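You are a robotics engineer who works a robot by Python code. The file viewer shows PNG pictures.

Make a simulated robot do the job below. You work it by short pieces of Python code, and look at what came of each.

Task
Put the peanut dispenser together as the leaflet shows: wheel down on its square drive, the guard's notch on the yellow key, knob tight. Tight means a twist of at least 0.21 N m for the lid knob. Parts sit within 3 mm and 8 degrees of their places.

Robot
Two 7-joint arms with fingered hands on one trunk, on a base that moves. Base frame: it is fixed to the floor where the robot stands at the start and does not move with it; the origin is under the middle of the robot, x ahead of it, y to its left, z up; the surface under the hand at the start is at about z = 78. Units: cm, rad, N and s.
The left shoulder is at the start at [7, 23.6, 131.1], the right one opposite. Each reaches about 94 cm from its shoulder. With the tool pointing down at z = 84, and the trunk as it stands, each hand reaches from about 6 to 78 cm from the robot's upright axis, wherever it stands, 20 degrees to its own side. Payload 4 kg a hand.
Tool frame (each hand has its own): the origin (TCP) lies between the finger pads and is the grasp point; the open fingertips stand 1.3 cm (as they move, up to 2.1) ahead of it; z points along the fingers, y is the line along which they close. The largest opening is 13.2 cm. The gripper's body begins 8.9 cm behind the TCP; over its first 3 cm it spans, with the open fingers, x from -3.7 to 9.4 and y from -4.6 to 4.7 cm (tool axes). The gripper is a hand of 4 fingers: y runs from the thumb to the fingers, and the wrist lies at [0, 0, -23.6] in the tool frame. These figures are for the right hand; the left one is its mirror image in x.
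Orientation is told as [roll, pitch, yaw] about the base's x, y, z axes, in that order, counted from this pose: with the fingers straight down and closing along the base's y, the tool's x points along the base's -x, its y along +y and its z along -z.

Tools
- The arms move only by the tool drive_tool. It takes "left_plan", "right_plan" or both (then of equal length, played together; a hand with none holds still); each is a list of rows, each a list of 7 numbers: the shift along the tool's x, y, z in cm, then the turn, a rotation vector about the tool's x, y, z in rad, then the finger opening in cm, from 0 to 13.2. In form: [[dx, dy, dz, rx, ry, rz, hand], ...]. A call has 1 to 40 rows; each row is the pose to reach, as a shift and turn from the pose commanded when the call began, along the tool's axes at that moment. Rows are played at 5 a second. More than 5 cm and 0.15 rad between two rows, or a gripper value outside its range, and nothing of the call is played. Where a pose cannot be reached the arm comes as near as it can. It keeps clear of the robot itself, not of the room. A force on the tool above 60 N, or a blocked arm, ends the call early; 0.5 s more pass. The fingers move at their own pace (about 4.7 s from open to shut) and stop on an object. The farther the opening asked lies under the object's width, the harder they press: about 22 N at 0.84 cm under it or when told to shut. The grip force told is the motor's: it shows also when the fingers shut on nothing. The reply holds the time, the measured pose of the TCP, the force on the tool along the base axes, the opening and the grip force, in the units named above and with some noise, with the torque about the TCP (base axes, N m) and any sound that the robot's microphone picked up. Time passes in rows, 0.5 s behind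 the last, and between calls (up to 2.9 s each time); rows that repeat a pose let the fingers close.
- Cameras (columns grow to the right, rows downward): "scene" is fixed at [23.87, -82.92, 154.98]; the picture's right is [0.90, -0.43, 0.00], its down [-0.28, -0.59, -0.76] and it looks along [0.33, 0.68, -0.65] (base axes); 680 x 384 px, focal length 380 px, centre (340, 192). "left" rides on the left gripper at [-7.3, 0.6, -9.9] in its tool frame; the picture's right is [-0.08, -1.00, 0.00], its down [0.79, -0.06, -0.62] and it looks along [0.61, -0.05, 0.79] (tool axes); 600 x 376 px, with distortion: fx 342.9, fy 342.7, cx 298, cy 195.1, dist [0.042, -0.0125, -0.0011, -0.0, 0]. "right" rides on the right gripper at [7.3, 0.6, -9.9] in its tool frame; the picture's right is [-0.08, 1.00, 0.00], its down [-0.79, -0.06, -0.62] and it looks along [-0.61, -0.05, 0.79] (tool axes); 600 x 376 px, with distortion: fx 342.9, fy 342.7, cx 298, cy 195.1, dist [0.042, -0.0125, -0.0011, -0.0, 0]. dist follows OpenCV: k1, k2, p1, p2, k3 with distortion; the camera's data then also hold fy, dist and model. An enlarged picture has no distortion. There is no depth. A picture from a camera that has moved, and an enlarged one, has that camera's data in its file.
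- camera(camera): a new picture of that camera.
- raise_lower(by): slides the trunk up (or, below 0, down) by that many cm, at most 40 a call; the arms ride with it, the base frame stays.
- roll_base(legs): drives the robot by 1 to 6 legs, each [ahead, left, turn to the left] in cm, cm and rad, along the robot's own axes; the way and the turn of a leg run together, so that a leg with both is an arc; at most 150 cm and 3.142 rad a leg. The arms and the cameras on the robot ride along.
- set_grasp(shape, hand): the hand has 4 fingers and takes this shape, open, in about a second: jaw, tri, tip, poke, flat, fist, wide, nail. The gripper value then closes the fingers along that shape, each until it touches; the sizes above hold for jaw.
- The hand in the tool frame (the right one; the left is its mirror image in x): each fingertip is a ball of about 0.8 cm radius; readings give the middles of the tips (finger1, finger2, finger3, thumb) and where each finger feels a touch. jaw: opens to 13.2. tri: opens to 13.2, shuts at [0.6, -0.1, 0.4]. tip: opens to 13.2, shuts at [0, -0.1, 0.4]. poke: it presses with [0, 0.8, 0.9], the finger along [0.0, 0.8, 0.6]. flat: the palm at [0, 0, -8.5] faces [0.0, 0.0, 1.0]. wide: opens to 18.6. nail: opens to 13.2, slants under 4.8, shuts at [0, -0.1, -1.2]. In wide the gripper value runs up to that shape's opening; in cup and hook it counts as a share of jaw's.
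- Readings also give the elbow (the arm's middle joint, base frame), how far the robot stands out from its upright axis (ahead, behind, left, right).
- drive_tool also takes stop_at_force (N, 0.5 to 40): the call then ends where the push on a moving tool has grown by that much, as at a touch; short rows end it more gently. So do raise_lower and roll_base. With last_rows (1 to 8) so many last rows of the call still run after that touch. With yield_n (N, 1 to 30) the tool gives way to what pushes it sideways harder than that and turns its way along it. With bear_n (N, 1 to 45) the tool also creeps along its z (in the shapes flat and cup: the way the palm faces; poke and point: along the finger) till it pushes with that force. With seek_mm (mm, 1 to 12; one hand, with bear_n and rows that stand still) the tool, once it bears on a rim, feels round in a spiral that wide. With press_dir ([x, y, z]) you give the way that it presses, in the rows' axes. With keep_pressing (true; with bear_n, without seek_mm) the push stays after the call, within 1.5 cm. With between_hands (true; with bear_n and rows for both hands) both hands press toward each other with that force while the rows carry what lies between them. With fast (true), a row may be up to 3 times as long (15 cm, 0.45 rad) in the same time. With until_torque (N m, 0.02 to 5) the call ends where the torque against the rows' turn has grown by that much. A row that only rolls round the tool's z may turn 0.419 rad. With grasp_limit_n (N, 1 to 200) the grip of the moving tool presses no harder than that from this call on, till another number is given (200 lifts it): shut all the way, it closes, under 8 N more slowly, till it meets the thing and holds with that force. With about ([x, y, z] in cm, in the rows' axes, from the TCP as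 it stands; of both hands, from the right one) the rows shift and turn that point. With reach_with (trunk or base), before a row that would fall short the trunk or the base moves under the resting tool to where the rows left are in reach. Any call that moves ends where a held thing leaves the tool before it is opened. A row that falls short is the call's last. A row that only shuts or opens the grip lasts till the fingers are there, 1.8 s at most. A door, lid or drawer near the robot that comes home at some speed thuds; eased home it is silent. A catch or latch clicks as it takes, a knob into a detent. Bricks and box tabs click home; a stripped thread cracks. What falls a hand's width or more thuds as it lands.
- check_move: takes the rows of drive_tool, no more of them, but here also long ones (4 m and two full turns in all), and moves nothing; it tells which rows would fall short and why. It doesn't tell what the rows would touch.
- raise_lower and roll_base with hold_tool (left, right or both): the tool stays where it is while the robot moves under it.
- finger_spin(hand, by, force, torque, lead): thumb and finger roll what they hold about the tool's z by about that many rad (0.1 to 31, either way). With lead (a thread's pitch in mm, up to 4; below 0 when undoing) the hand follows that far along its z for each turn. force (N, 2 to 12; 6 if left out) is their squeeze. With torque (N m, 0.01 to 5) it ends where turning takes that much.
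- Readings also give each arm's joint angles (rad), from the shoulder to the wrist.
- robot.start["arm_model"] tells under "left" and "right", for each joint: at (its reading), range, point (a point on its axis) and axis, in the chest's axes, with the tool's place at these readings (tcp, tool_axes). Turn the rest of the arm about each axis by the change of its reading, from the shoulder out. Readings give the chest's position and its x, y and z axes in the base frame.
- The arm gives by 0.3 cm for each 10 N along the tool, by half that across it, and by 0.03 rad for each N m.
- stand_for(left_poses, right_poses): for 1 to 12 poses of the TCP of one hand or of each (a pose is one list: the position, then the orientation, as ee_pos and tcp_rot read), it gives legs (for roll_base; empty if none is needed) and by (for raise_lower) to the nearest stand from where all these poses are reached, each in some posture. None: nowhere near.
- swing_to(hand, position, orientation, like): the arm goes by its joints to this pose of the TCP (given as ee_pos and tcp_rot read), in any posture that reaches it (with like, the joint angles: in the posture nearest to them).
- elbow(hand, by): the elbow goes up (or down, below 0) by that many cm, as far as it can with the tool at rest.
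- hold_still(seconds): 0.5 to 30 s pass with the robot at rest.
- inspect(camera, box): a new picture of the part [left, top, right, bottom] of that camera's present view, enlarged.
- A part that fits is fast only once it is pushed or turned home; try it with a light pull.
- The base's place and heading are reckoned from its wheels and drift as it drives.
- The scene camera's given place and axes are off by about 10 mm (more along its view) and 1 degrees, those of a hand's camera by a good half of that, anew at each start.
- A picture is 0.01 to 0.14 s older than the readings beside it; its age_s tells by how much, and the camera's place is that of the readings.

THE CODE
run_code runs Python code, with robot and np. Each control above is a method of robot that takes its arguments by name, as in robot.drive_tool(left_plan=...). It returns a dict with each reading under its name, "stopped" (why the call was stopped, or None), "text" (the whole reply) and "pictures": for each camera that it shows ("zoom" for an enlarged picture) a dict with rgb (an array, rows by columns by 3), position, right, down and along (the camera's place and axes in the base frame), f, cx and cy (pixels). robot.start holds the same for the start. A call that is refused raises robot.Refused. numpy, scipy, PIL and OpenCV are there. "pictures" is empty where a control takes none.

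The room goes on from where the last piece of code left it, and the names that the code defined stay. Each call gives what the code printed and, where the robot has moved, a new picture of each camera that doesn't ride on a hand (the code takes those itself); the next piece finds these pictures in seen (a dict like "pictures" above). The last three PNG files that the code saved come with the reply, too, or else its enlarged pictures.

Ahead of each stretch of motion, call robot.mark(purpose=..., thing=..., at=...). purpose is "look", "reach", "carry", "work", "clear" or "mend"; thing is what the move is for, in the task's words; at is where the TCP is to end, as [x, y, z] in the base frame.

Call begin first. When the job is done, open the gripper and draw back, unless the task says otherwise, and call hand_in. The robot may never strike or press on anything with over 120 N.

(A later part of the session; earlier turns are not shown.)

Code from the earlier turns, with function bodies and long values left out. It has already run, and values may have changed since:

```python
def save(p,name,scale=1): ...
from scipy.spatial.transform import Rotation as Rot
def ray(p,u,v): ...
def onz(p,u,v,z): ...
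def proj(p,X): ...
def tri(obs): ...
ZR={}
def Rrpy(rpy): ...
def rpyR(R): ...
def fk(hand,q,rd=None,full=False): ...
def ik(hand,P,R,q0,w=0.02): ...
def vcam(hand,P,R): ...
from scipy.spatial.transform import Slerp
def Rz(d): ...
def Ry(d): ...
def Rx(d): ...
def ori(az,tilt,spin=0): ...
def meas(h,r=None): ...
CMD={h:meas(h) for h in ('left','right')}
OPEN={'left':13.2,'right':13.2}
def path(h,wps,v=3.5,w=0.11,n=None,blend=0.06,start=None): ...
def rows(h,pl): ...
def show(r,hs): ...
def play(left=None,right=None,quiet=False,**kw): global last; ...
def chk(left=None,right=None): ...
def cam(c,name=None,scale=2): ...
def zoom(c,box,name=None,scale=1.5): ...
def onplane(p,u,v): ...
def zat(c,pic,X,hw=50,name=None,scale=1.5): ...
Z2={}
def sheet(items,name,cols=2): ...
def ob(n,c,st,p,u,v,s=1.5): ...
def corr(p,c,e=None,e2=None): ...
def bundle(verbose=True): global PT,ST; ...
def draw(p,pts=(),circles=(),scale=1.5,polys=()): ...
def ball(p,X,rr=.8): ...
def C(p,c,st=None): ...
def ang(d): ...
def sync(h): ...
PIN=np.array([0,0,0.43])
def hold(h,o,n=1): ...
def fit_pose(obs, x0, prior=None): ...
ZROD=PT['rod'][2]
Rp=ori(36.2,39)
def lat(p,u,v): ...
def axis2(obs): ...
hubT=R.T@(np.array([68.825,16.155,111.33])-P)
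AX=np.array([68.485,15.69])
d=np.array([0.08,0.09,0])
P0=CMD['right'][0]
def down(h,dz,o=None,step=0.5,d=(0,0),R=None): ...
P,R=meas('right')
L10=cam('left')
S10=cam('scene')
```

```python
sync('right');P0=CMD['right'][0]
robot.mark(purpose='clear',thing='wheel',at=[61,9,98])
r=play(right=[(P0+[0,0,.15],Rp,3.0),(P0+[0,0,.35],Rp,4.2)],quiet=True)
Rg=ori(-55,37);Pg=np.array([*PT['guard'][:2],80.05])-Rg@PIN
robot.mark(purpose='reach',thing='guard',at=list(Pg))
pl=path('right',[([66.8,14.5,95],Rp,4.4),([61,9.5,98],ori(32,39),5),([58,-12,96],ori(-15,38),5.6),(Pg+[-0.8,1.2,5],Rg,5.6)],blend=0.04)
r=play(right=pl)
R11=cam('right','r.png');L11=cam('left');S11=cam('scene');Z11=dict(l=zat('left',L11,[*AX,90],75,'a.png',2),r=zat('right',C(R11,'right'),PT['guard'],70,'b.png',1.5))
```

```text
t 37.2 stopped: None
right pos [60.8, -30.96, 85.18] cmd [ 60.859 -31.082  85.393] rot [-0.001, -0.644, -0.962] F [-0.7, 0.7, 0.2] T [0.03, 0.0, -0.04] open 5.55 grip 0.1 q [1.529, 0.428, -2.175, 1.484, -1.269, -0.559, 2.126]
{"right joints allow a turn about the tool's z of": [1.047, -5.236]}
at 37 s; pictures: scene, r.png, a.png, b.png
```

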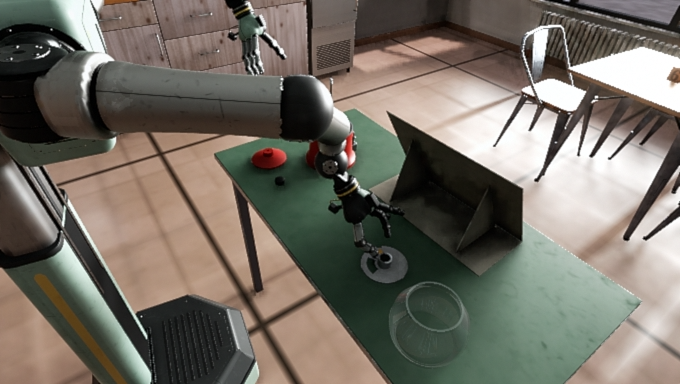

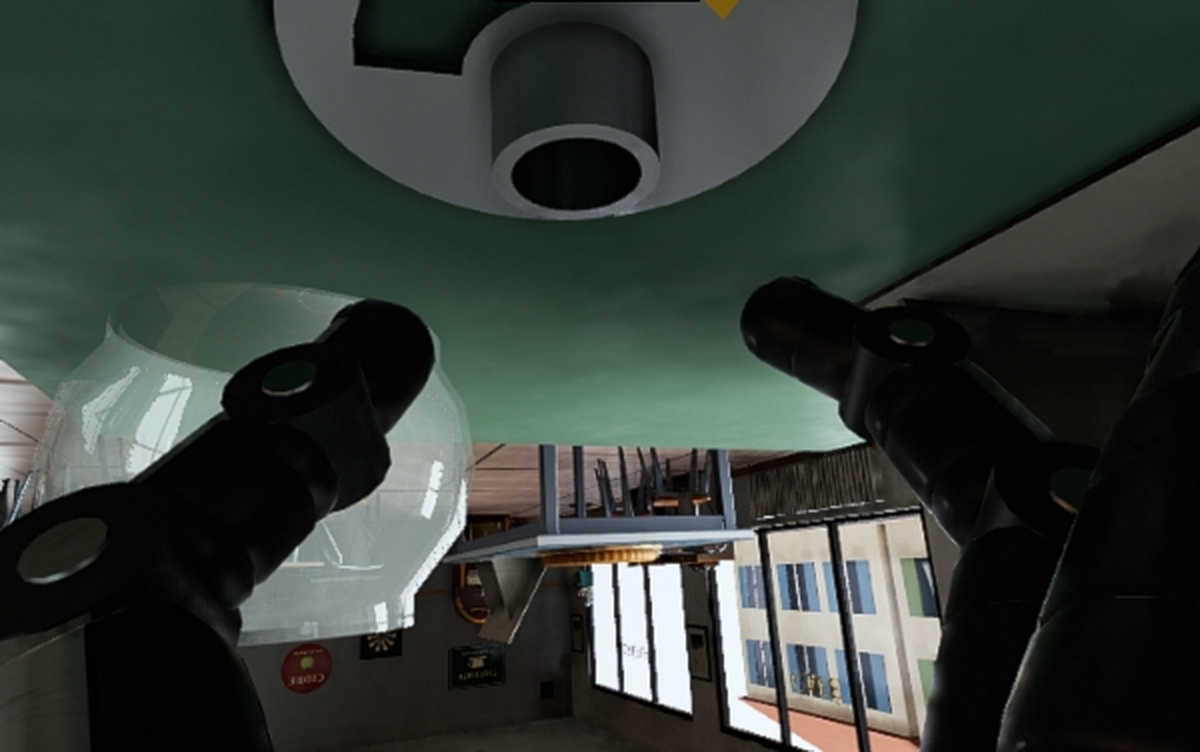

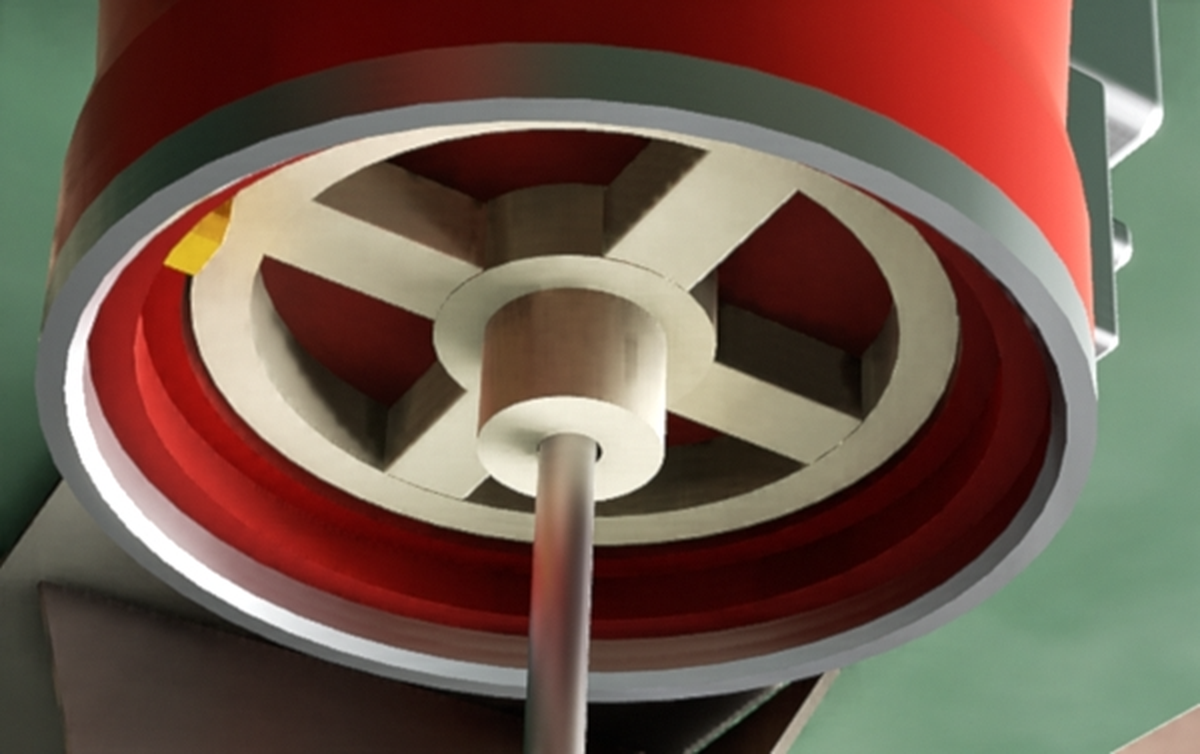

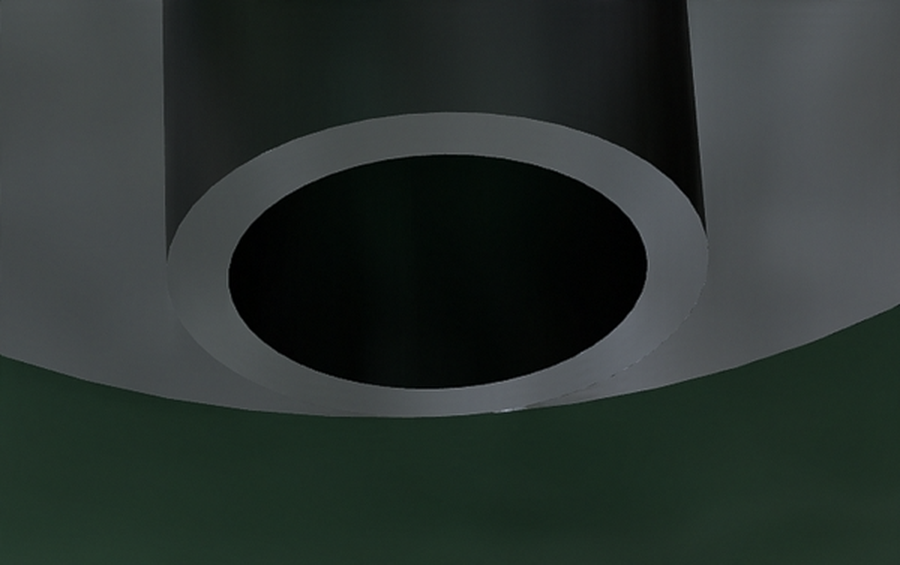

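```python
Z11['globe']=zoom('right',[0,130,300,330])
def circ_fit(p,pts,z):
    X=np.array([onz(p,u,v,z)[:2] for u,v in pts]);A=np.c_[2*X,np.ones(len(X))];s=np.linalg.lstsq(A,(X**2).sum(1),rcond=None)[0]
    rr=np.sqrt(s[2]+s[0]**2+s[1]**2);return s[:2],rr,np.abs(np.linalg.norm(X-s[:2],axis=1)-rr).max()
p=C(Z11['r'],'right');G=PT['guard']
print('inner',circ_fit(p,np.array([(229,278),(648,264),(445,154),(428,388)])/1.5,G[2]),'outer',circ_fit(p,np.array([(167,270),(709,255),(450,112)])/1.5,G[2]),G)
zg=C(ZR['guard'],'right','R0');zp=PT['arrow'][2]
print('plate',circ_fit(zg,np.array([(190,235),(385,68),(515,510),(700,321),(699,375)])/1.5,zp))
gm={}
for n,uv in dict(n1=(700,321),n2=(699,375),n1i=(678,320),n2i=(678,370),tip=(669,344),a1=(595,304),a2=(596,360),w1=(315,146),w2=(565,190),w3=(510,246),w4=(382,224)).items():
    gm[n]=onz(zg,uv[0]/1.5,uv[1]/1.5,zp)-G
gy=ang(gm['n1']+gm['n2']);print('notch az',gy,ang(gm['tip']));gm={k:Rz(-gy)@v for k,v in gm.items()};print(gm)
pl_=C(Z11['l'],'left')
print('wheel hub top',[circ_fit(pl_,np.array([(476,440),(665,450),(570,397),(605,499)])/2,z) for z in (90.9,91.0,91.1)])
print('key',[(ang(onz(pl_,u/2,v/2,90.1)[:2]-AX),np.linalg.norm(onz(pl_,u/2,v/2,90.1)[:2]-AX)) for u,v in ((164,263),(195,275),(220,241),(192,231))])
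sync('right')
Pg=np.array([*G[:2],80.05])-Rg@PIN
r=play(right=path('right',[(Pg+[0,0,2.2],Rg,5.3),(Pg,Rg,5.0)],v=1.8,blend=0.1))
R12=cam('right','r.png');P,R=meas('right');print(R.T@(G-[0,0,.58]-P),r['right_fingertips'])
```

```text
inner (array([ 61.753, -32.548]), np.float64(1.4082669745163712), np.float64(0.0013036758579640928)) outer (array([ 61.755, -32.55 ]), np.float64(1.818537368371469), np.float64(8.346656699131927e-13)) [ 61.807 -32.494  80.626]
plate (array([ 61.819, -32.477]), np.float64(5.964494692745829), np.float64(0.011987153239123138))
notch az 74.28887626677799 73.9951604628454
{'n1': array([ 5.932,  0.774, -2.254]), 'n2': array([ 5.924, -0.774, -2.254]), 'n1i': array([ 5.406,  0.696, -2.254]), 'n2i': array([ 5.412, -0.732, -2.254]), 'tip': array([ 5.192, -0.027, -2.254]), 'a1': array([ 3.433,  0.744, -2.254]), 'a2': array([ 3.424, -0.842, -2.254]), 'w1': array([-2.764,  3.636, -2.254]), 'w2': array([ 2.812,  3.658, -2.254]), 'w3': array([ 1.49 ,  1.927, -2.254]), 'w4': array([-1.432,  1.916, -2.254])}
wheel hub top [(array([68.56 , 15.654]), np.float64(1.322838715785268), np.float64(0.008819051527712007)), (array([68.464, 15.772]), np.float64(1.3166722144865581), np.float64(0.008777940927580552)), (array([68.367, 15.89 ]), np.float64(1.3105057131829005), np.float64(0.008736830329665768))]
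key [(np.float64(-166.92407917364415), np.float64(6.040328790796867)), (np.float64(-166.59754274439504), np.float64(5.595997363742727)), (np.float64(-175.30692236638552), np.float64(5.630975159569835)), (np.float64(-174.83753167984628), np.float64(6.0163355897433695))]
t 38.8 stopped: None
right pos [61.63, -32.26, 80.31] cmd [ 61.659 -32.282  80.393] rot [-0.005, -0.646, -0.959] F [1.0, 0.3, 0.0] T [-0.03, -0.04, -0.03] open 4.97 grip 0.1 q [1.419, 0.415, -2.169, 1.34, -1.157, -0.595, 2.011]
{"right joints allow a turn about the tool's z of": [4.712, -5.236]}
[-0.076  0.012  0.387] [[2.26, 9.83, -0.73], [-0.01, 3.37, 0.6], [-2.2, 10.26, -1.22], [0.01, -3.48, 0.21]]
at 39 s; pictures: scene, r.png
```

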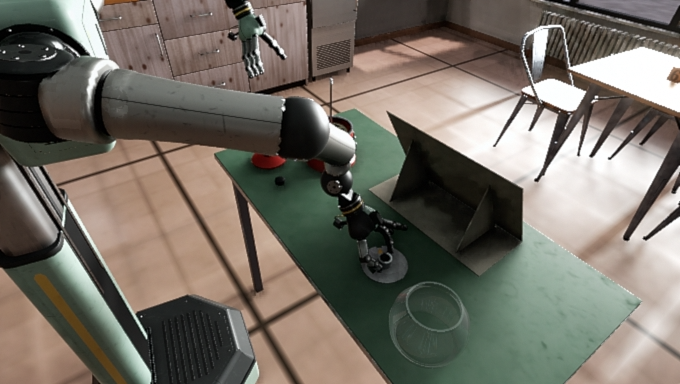

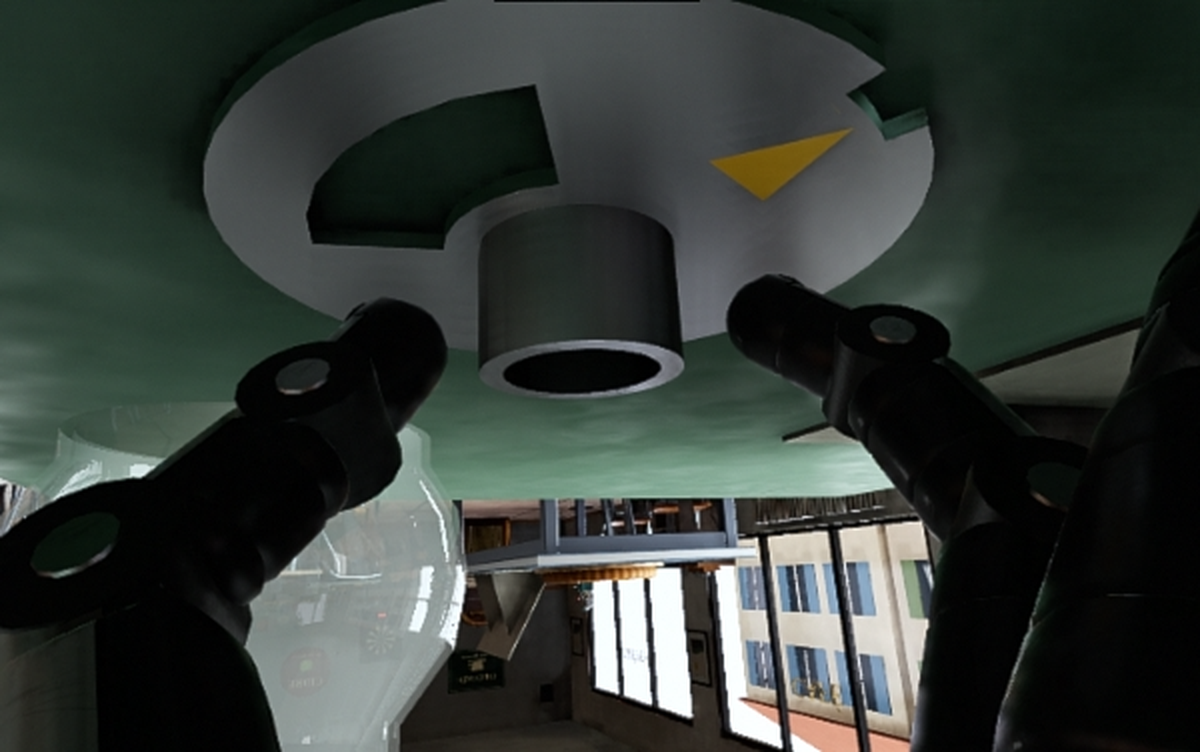

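```python
Pc=CMD['right'][0]+[0.0,-0.06,0.05]
r=play(right=[(Pc,Rg,3.8),(Pc,Rg,2.7)],grasp_limit_n=14)
R13=cam('right','r.png');print(r['right_fingertips'])
```

```text
t 40.5 stopped: None
right pos [61.71, -32.26, 80.46] cmd [ 61.659 -32.342  80.443] rot [-0.003, -0.646, -0.959] F [0.9, -0.1, 0.6] T [-0.01, 0.02, 0.0] open 3.22 grip 14.3 q [1.421, 0.419, -2.171, 1.342, -1.154, -0.595, 2.009]
{'right_touch': [None, [-0.01, 1.57, 0.45], None, [0.03, -1.77, 0.26]], "right joints allow a turn about the tool's z of": [4.712, -5.236]}
[[2.29, 9.17, -0.19], [-0.03, 2.22, 0.41], [-2.32, 8.92, -0.11], [0.05, -2.51, 0.3]]
at 40 s; pictures: scene, r.png
```

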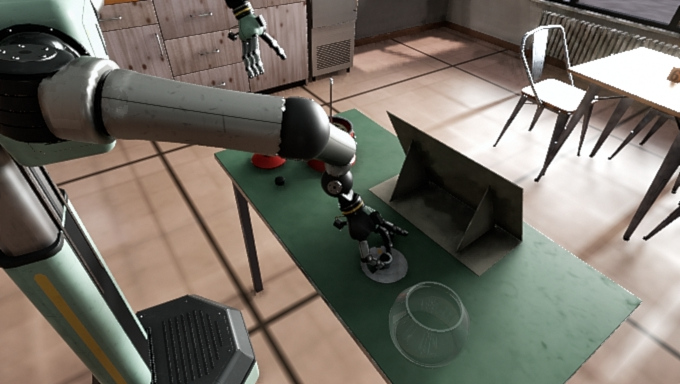

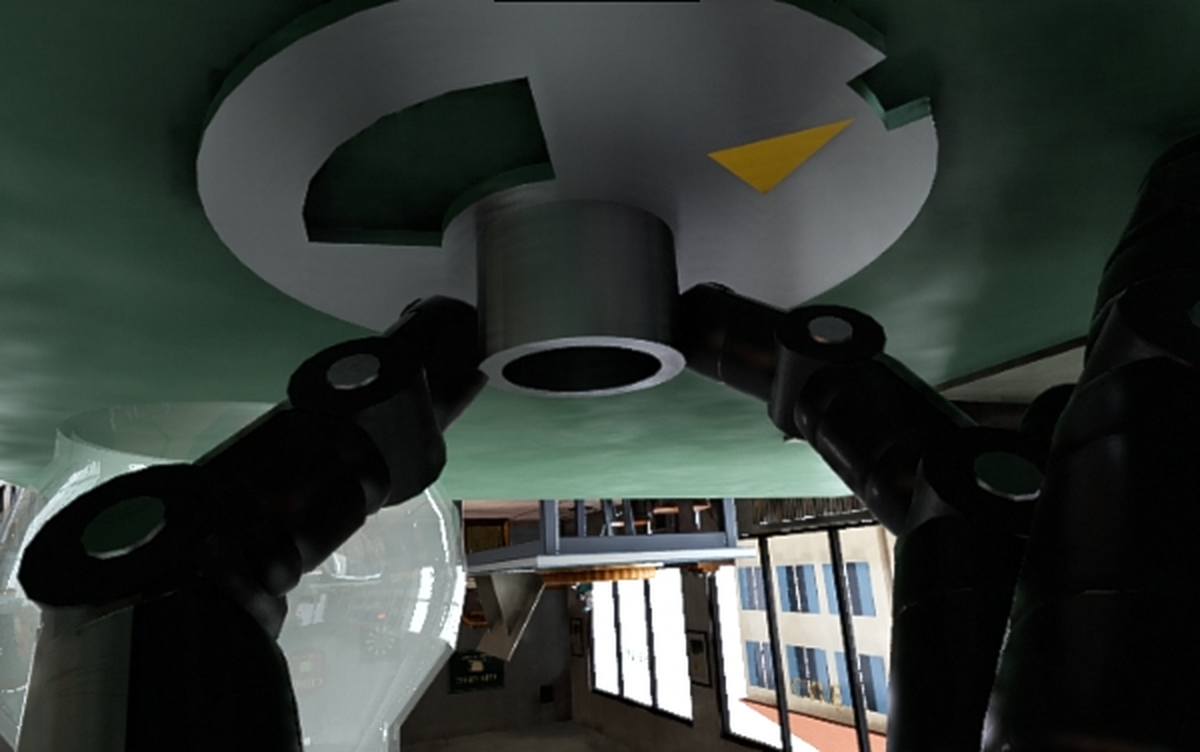

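```python
gm['c']=np.zeros(3)
def gobs(p,d): return [(p,gm[k],u/2,v/2) for k,(u,v) in d.items()]
dA=dict(n1=(886,67),n2=(928,124),n1i=(846,94),n2i=(886,140),tip=(853,128),a1=(709,161),a2=(763,201),w1=(312,243),w2=(536,84),w3=(558,183),w4=(443,249),c=(581,373))
dB=dict(n1=(887,55),n2=(931,113),n1i=(846,83),n2i=(888,130),tip=(854,118),a1=(707,154),a2=(764,194),w1=(308,240),w2=(528,77),w3=(555,178),w4=(441,246),c=(582,371))
xa,ra=fit_pose(gobs(C(R12,'right'),dA),np.r_[G,0,0,74]);xb,rb=fit_pose(gobs(C(R13,'right'),dB),np.r_[G,0,0,74])
print(xa,np.abs(ra).max(),xb,np.abs(rb).max())
P,R=meas('right');gT=R.T@(xb[:3]-P);print(gT)
turn=189.2-(gy+xb[5]-xa[5]);print(turn)
Rp=ori(-55+turn,37);Pp=np.array([*AX,ZROD+2.7+1.0])-Rp@gT
robot.mark(purpose='carry',thing='guard',at=list(np.array([*AX,92.0])-Rp@gT))
sync('right');P0=CMD['right'][0]
pl=path('right',[(P0+[0,0.5,6],ori(-53,37),None),([59,-14,100],ori(-5,37),None),([62,4,113],ori(38,37),None),(Pp+[-.1,-.2,0],Rp,None)],v=3.2,blend=0.05)
r=play(right=pl);P,R=meas('right');print('guard by readings',P+R@gT,AX)
R14=cam('right','r.png');L14=cam('left');Z14=dict(l=zat('left',L14,[*AX,109],95,'a.png',2))
```

```text
[ 61.649 -32.451  80.66   -0.009   0.002  74.092] 0.9885813242146924 [ 61.658 -32.513  80.627  -0.003   0.004  74.918] 1.2849562473964937
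[-0.242 -0.189 -0.026]
114.08487889225586
t 45.8 stopped: None
right pos [68.02, 15.21, 110.81] cmd [ 68.132  15.434 110.89 ] rot [0.004, -0.646, 1.029] F [0.4, -0.2, -0.4] T [0.0, 0.02, -0.02] open 3.14 grip 12.4 q [1.85, 0.094, -1.895, 1.257, -0.714, 0.211, 0.312]
{'right_touch': [None, [0.03, 1.69, 0.48], None, [0.04, -1.74, 0.22]], "right joints allow a turn about the tool's z of": [3.491, -3.84]}
guard by readings [ 68.273  15.265 110.976] [68.485 15.69 ]
at 46 s; pictures: scene, r.png, a.png
```

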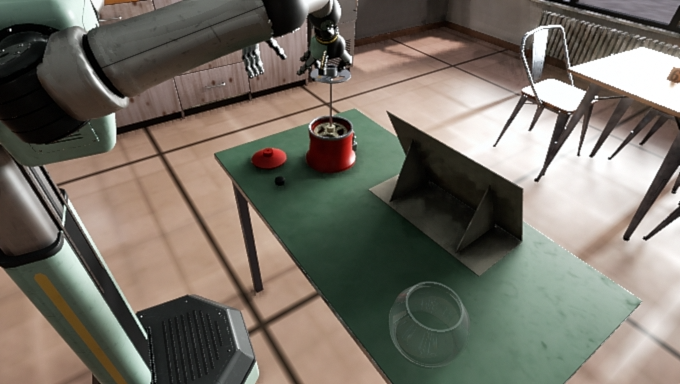

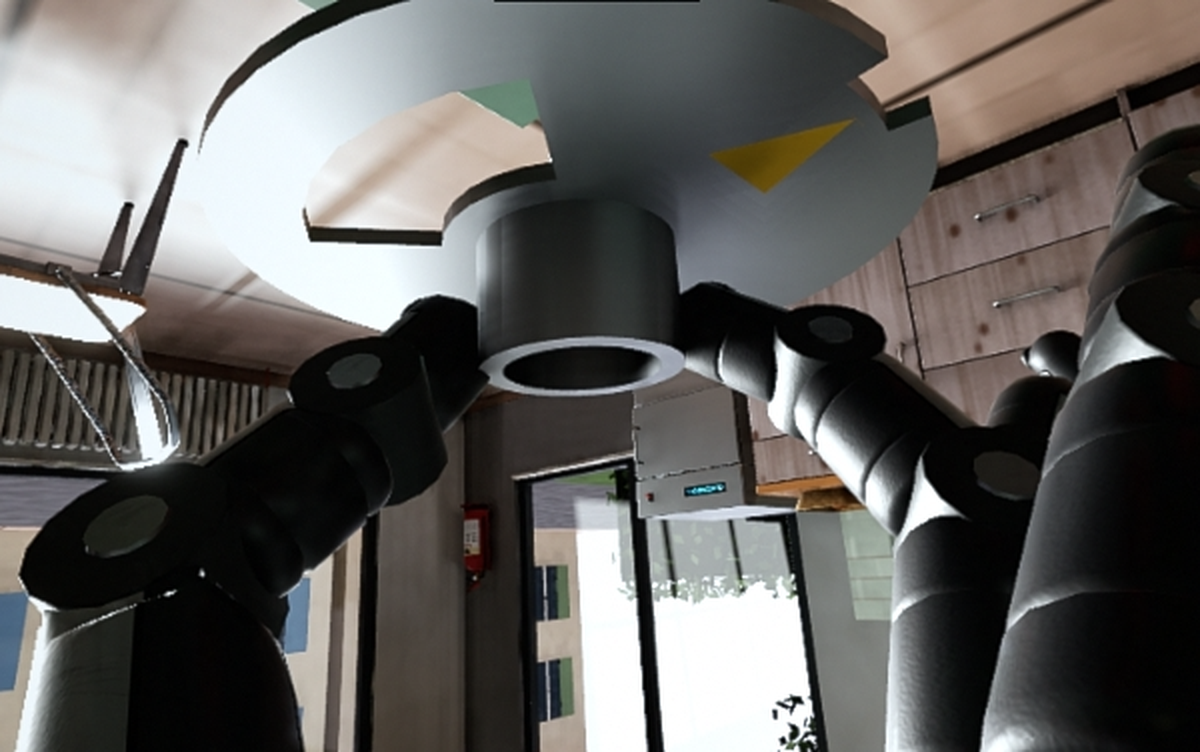

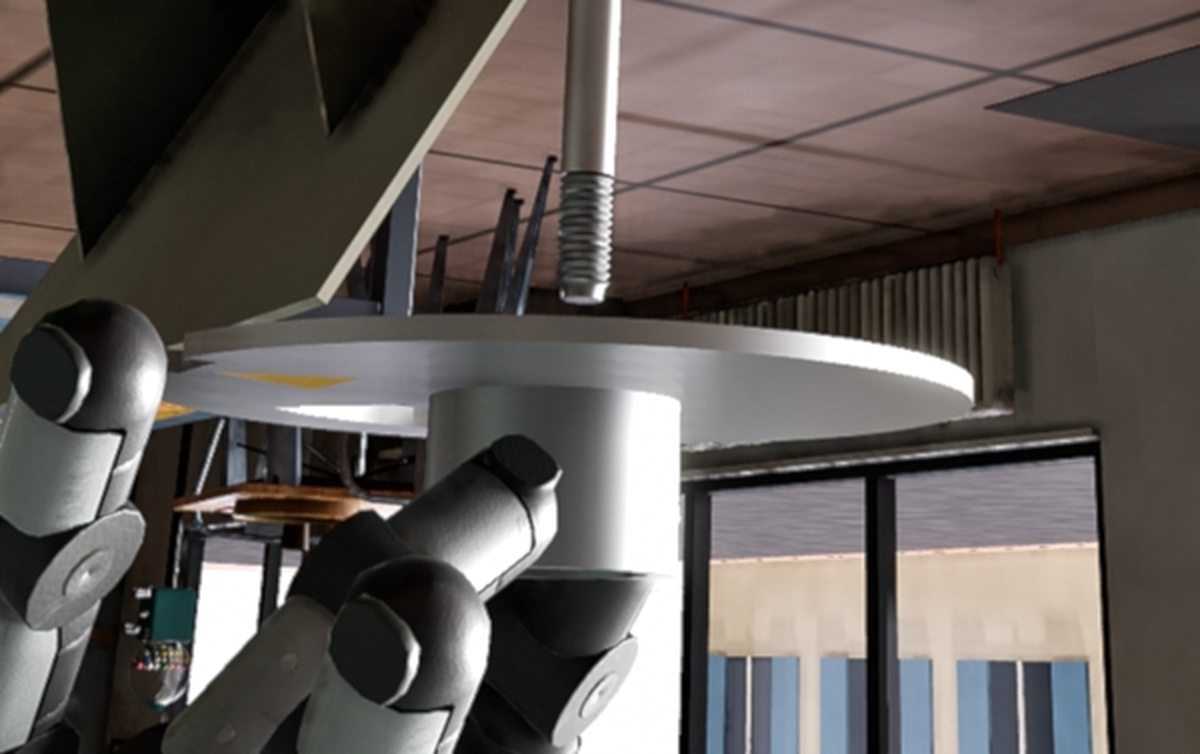

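```python
P,R=meas('right');gT=gT+R.T@(Rz(59)@[0.1,0,0])
sync('right');P0=CMD['right'][0];P1=np.array([*AX,94.3])-R@gT
r=play(right=path('right',[([P1[0],P1[1],P0[2]-2],Rp,None),(P1,Rp,None)],v=1.3,blend=0.02))
P,R=meas('right');print('guard by readings',P+R@gT,AX)
R15=cam('right','r.png');L15=cam('left');S15=cam('scene');Z15=dict(l=zat('left',L15,[*AX,92],85,'a.png',2),r=zoom('right',[380,0,560,110],'b.png',1.5))
```

```text
t 49.3 stopped: None
right pos [68.22, 15.69, 93.96] cmd [68.18  15.549 94.134] rot [0.002, -0.646, 1.029] F [0.0, -0.5, -0.9] T [0.01, 0.0, 0.01] open 3.14 grip 12.0 q [1.562, 0.024, -2.011, 1.112, -0.518, 0.086, 0.185]
{'right_touch': [None, [0.06, 1.72, 0.39], None, [-0.02, -1.84, 0.33]], "right joints allow a turn about the tool's z of": [4.363, -3.665]}
guard by readings [68.525 15.831 94.126] [68.485 15.69 ]
at 49 s; pictures: scene, r.png, a.png, b.png
```

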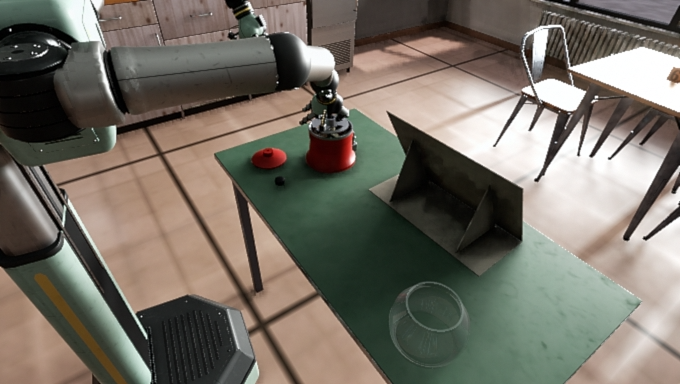

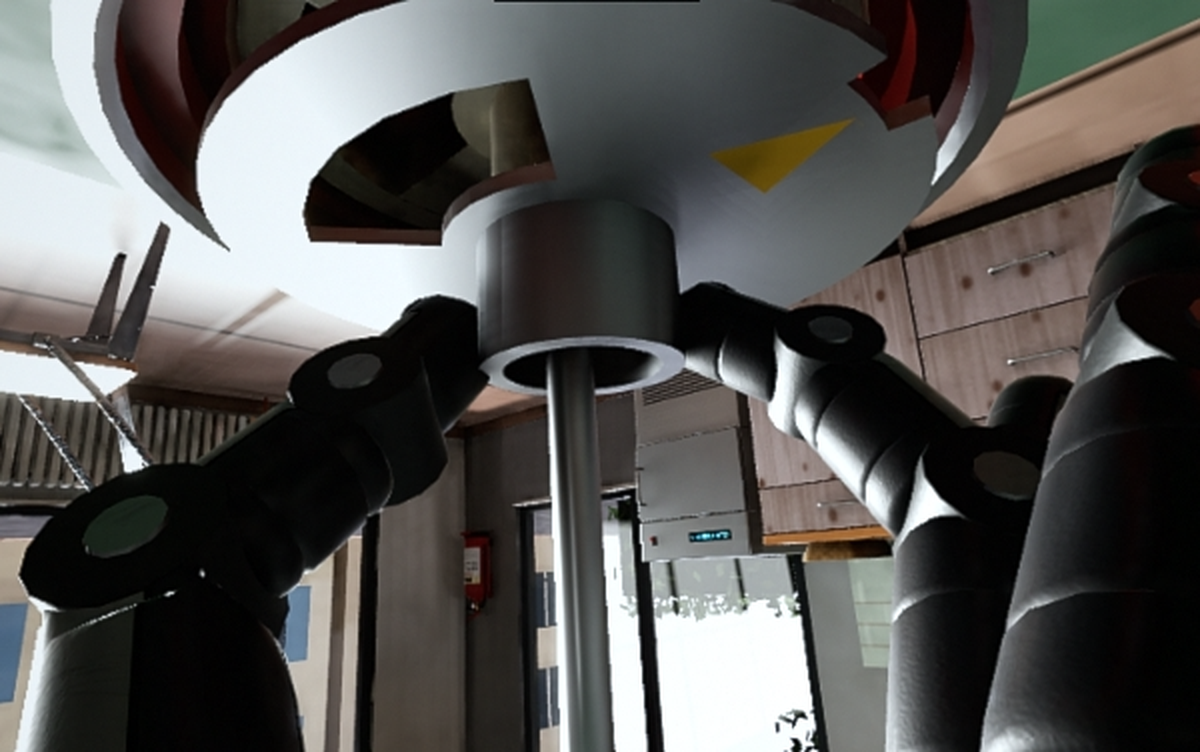

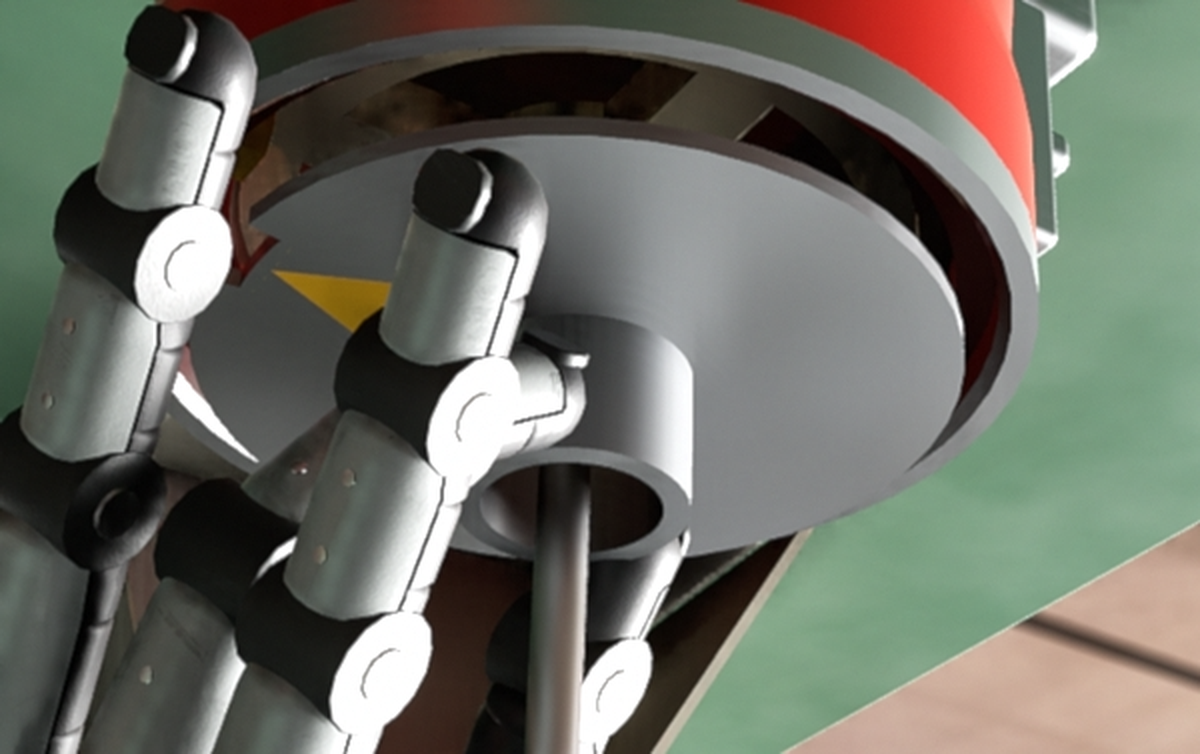

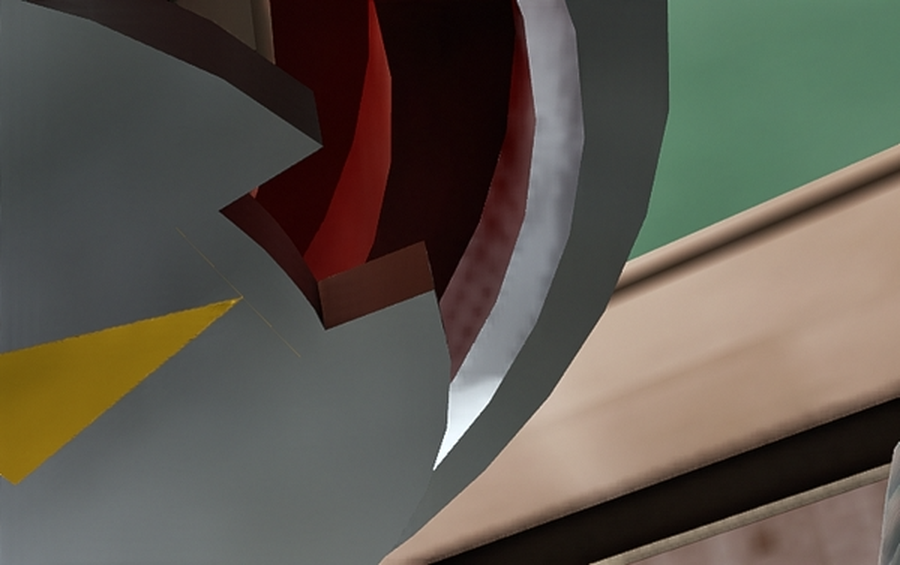

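```python
pl_=C(Z15['l'],'left');pr_=C(R15,'right')
c,e=tri([(pl_,572/2,507/2),(pr_,582/2,371/2)]);t,e2=tri([(pl_,271/2,270/2),(pr_,854/2,118/2)]);print(c,e,t,e2,ang(t-c)%360)
print(fit_pose(gobs(pr_,dB),np.r_[c,0,0,189])[0])
sync('right');P0=CMD['right'][0];d=np.array([0.07,-0.24,0])
robot.mark(purpose='work',thing='guard',at=list(P0+d-[0,0,2.1]))
r=play(right=[(P0+d*k+[0,0,-z],Rp,2.7) for k,z in ((.6,.05),(1,.15),(1,.3),(1,.5),(1,.7),(1,.9),(1,1.1))],stop_at_force=4)
P,R=meas('right');print('guard by readings',P+R@gT,AX)
R16=cam('right','r.png');L16=cam('left');Z16=dict(l=zat('left',L16,[*AX,92],85,'a.png',2))
```

```text
[68.335 16.095 94.273] [0.02, 0.02] [63.15  15.23  92.007] [0.05, 0.05] 189.46751376784908
[ 68.216  15.855  94.335   0.     -0.004 189.032]
t 51.0 stopped: None
right pos [68.36, 15.59, 92.97] cmd [68.29 15.45 92.86] rot [0.004, -0.646, 1.029] F [0.0, 0.4, -1.3] T [0.0, 0.01, -0.02] open 3.14 grip 12.0 q [1.543, 0.021, -2.016, 1.093, -0.508, 0.089, 0.173]
{'right_touch': [None, [-0.04, 1.71, 0.38], None, [-0.01, -1.83, 0.36]], "right joints allow a turn about the tool's z of": [4.363, -3.665]}
guard by readings [68.665 15.731 93.136] [68.485 15.69 ]
at 51 s; pictures: scene, r.png, a.png
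```

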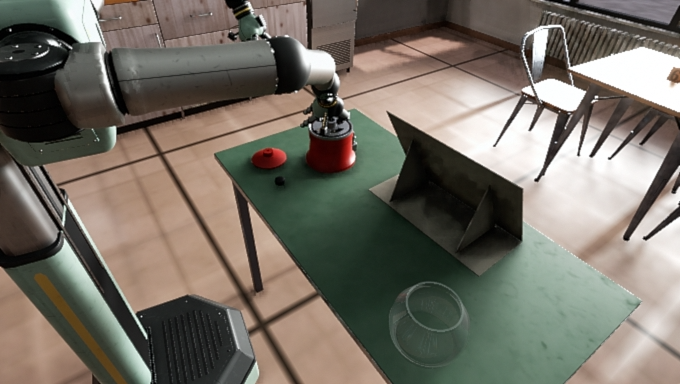

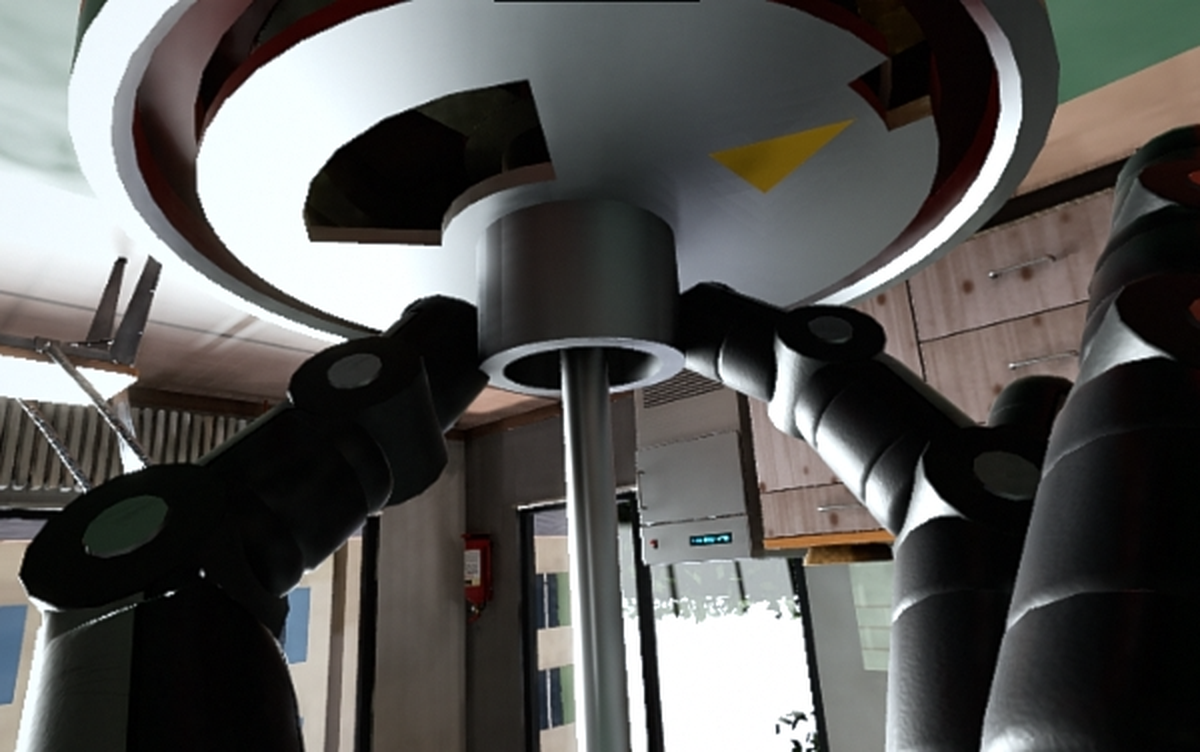

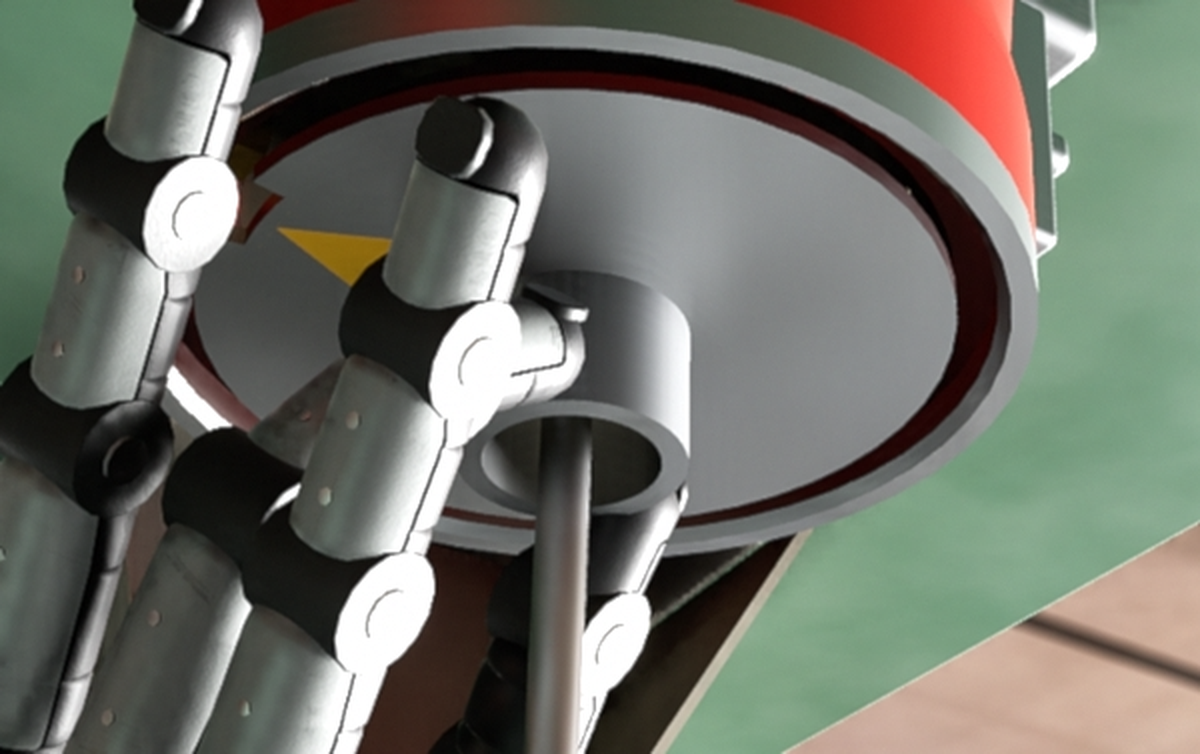

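```python
sync('right')
r=play(right=down('right',1.6,d=(-0.06,-0.04),step=0.2),stop_at_force=5)
P,R=meas('right');print('guard by readings',P+R@gT,AX)
R17=cam('right','r.png');L17=cam('left');Z17=dict(l=zat('left',L17,[*AX,91],85,'a.png',2))
```

```text
t 53.0 stopped: stopped in row 8 (right hand): the force on the tool changed by as much as was asked; the commanded pose now lies on the row's line, as far along as the tool got
right pos [68.3, 15.47, 92.08] cmd [68.3  15.47 92.08] rot [-0.003, -0.648, 1.031] F [0.0, -0.7, -0.2] T [0.02, 0.04, 0.02] open 3.15 grip 10.7 q [1.525, 0.023, -2.019, 1.091, -0.496, 0.075, 0.161]
{'right_touch': [None, [0.0, 1.67, 0.41], None, [-0.08, -1.84, 0.42]], "right joints allow a turn about the tool's z of": [4.363, -3.665], 'stopped in row 8 (right hand)': "the force on the tool changed by as much as was asked; the commanded pose now lies on the row's line, as far along as the tool got"}
guard by readings [68.604 15.611 92.247] [68.485 15.69 ]
at 53 s; pictures: scene, r.png, a.png
```

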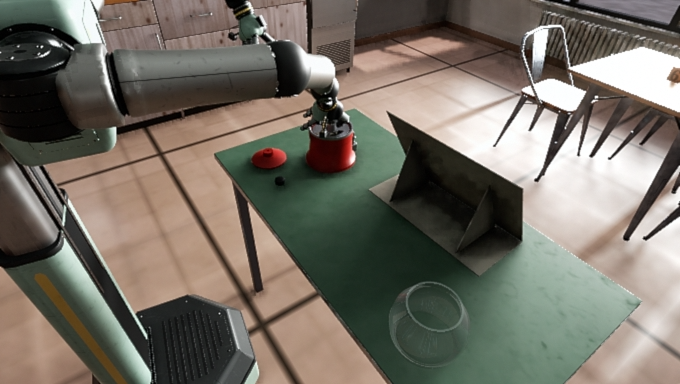

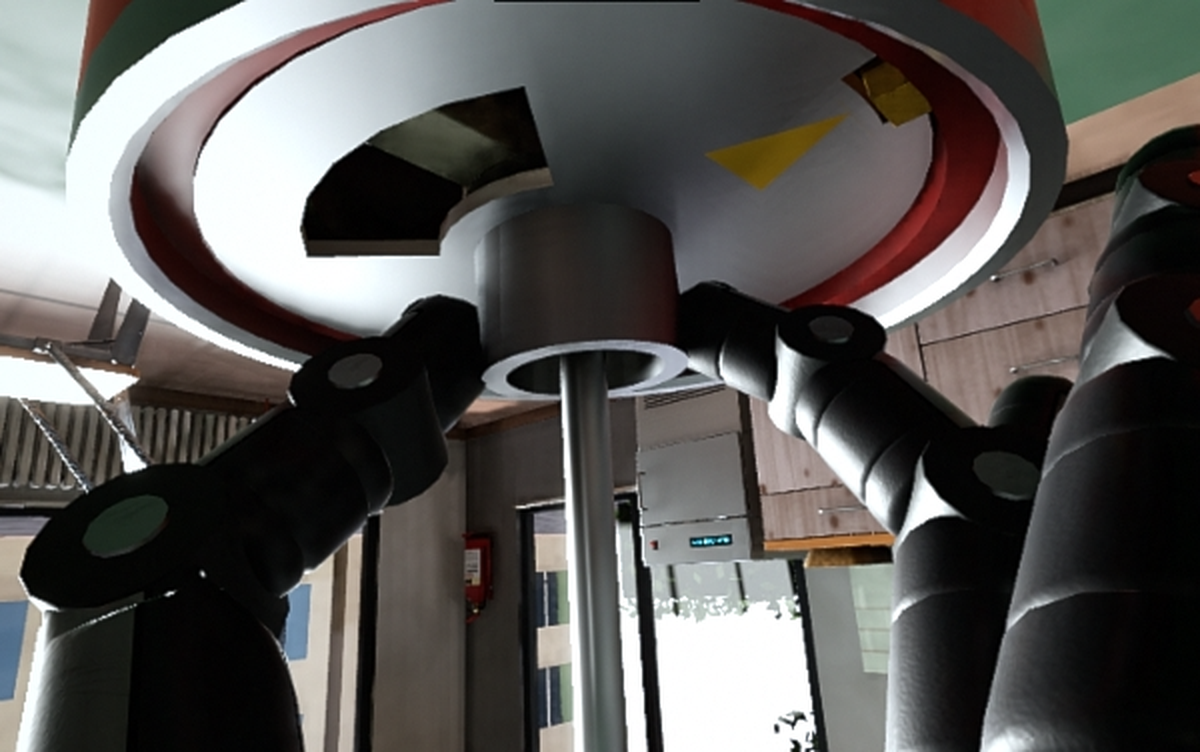

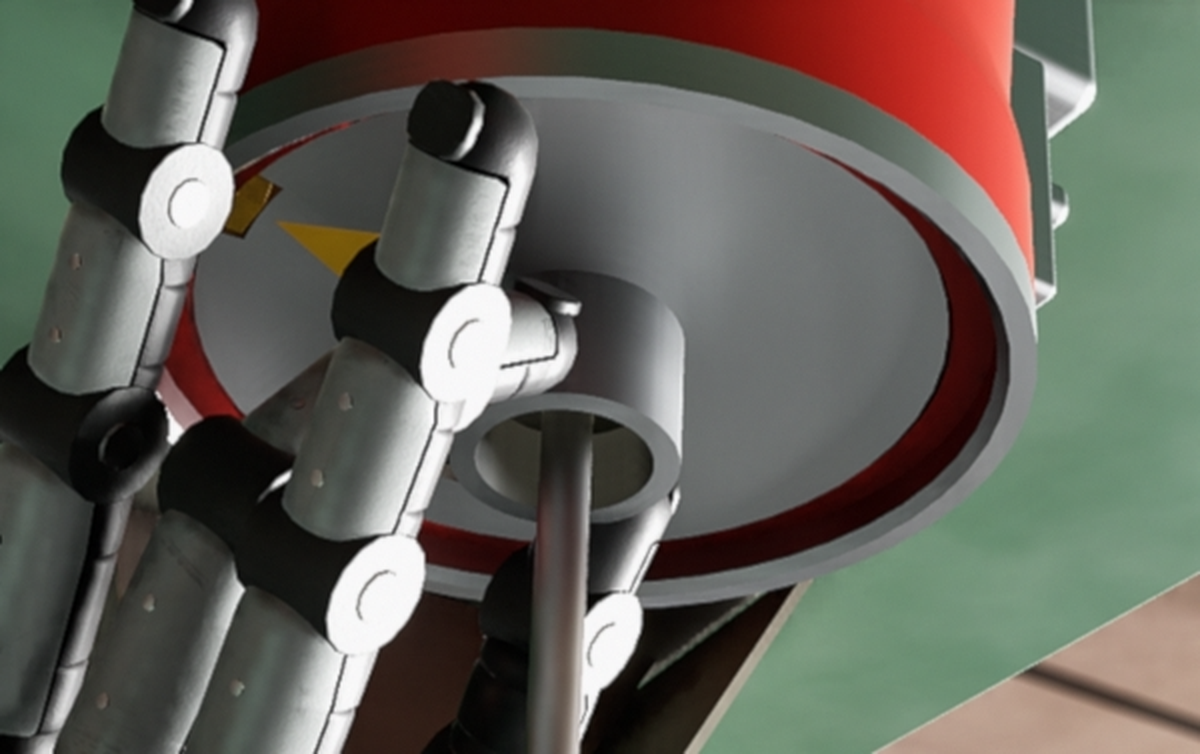

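```python
dC=dict(n1=(877,55),n2=(931,107),n1i=(839,79),n2i=(884,124),tip=(849,114),a1=(704,154),a2=(762,190),w1=(306,255),w2=(524,87),w3=(553,184),w4=(440,254),c=(585,373))
xc,rc=fit_pose(gobs(C(R17,'right'),dC),np.r_[c,0,0,189]);print(xc,rc)
print(fit_pose(gobs(C(R16,'right'),dB),np.r_[c,0,0,189])[0])
print(tri([(C(Z17['l'],'left'),564/2,460/2),(C(R17,'right'),585/2,373/2)]),tri([(C(Z17['l'],'left'),277/2,223/2),(C(R17,'right'),849/2,114/2)]))
def bright(p,g=0.5):
    q=dict(p);q['rgb']=(255*(np.asarray(p['rgb'])/255.)**g).astype('uint8');return q
S17=cam('scene')
za=zoom('right',[40,20,220,180]);zb_=zoom('right',[380,0,540,150]);zc_=zat('left',L17,[*(AX+[4,-3]),90],50);zd_=zat('scene',S17,[*AX,91],56)
sheet([bright(za,.8),bright(zb_,.7),bright(zc_),bright(zd_,.7)],'a.png')
save(bright(Z2['cup'],.6),'b.png',2.5);save(bright(Z11['l'],.6),'c.png',2.5)
```

```text
[ 68.272  15.671  92.584  -0.034  -0.029 189.858] [ 2.042 -0.714 -2.832  0.353  0.83   0.792  0.663  0.718 -0.313 -0.523  0.84  -0.397 -0.053 -0.181  1.128  0.472 -1.292 -0.164 -0.422  0.031 -0.205
  0.309 -0.454 -0.625]
[ 68.485  15.557  93.257  -0.     -0.002 189.062]
(array([68.347, 15.88 , 92.489]), [0.07, 0.07]) (array([63.281, 14.979, 90.086]), [0.03, 0.03])
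at 53 s; pictures: a.png, b.png, c.png
```

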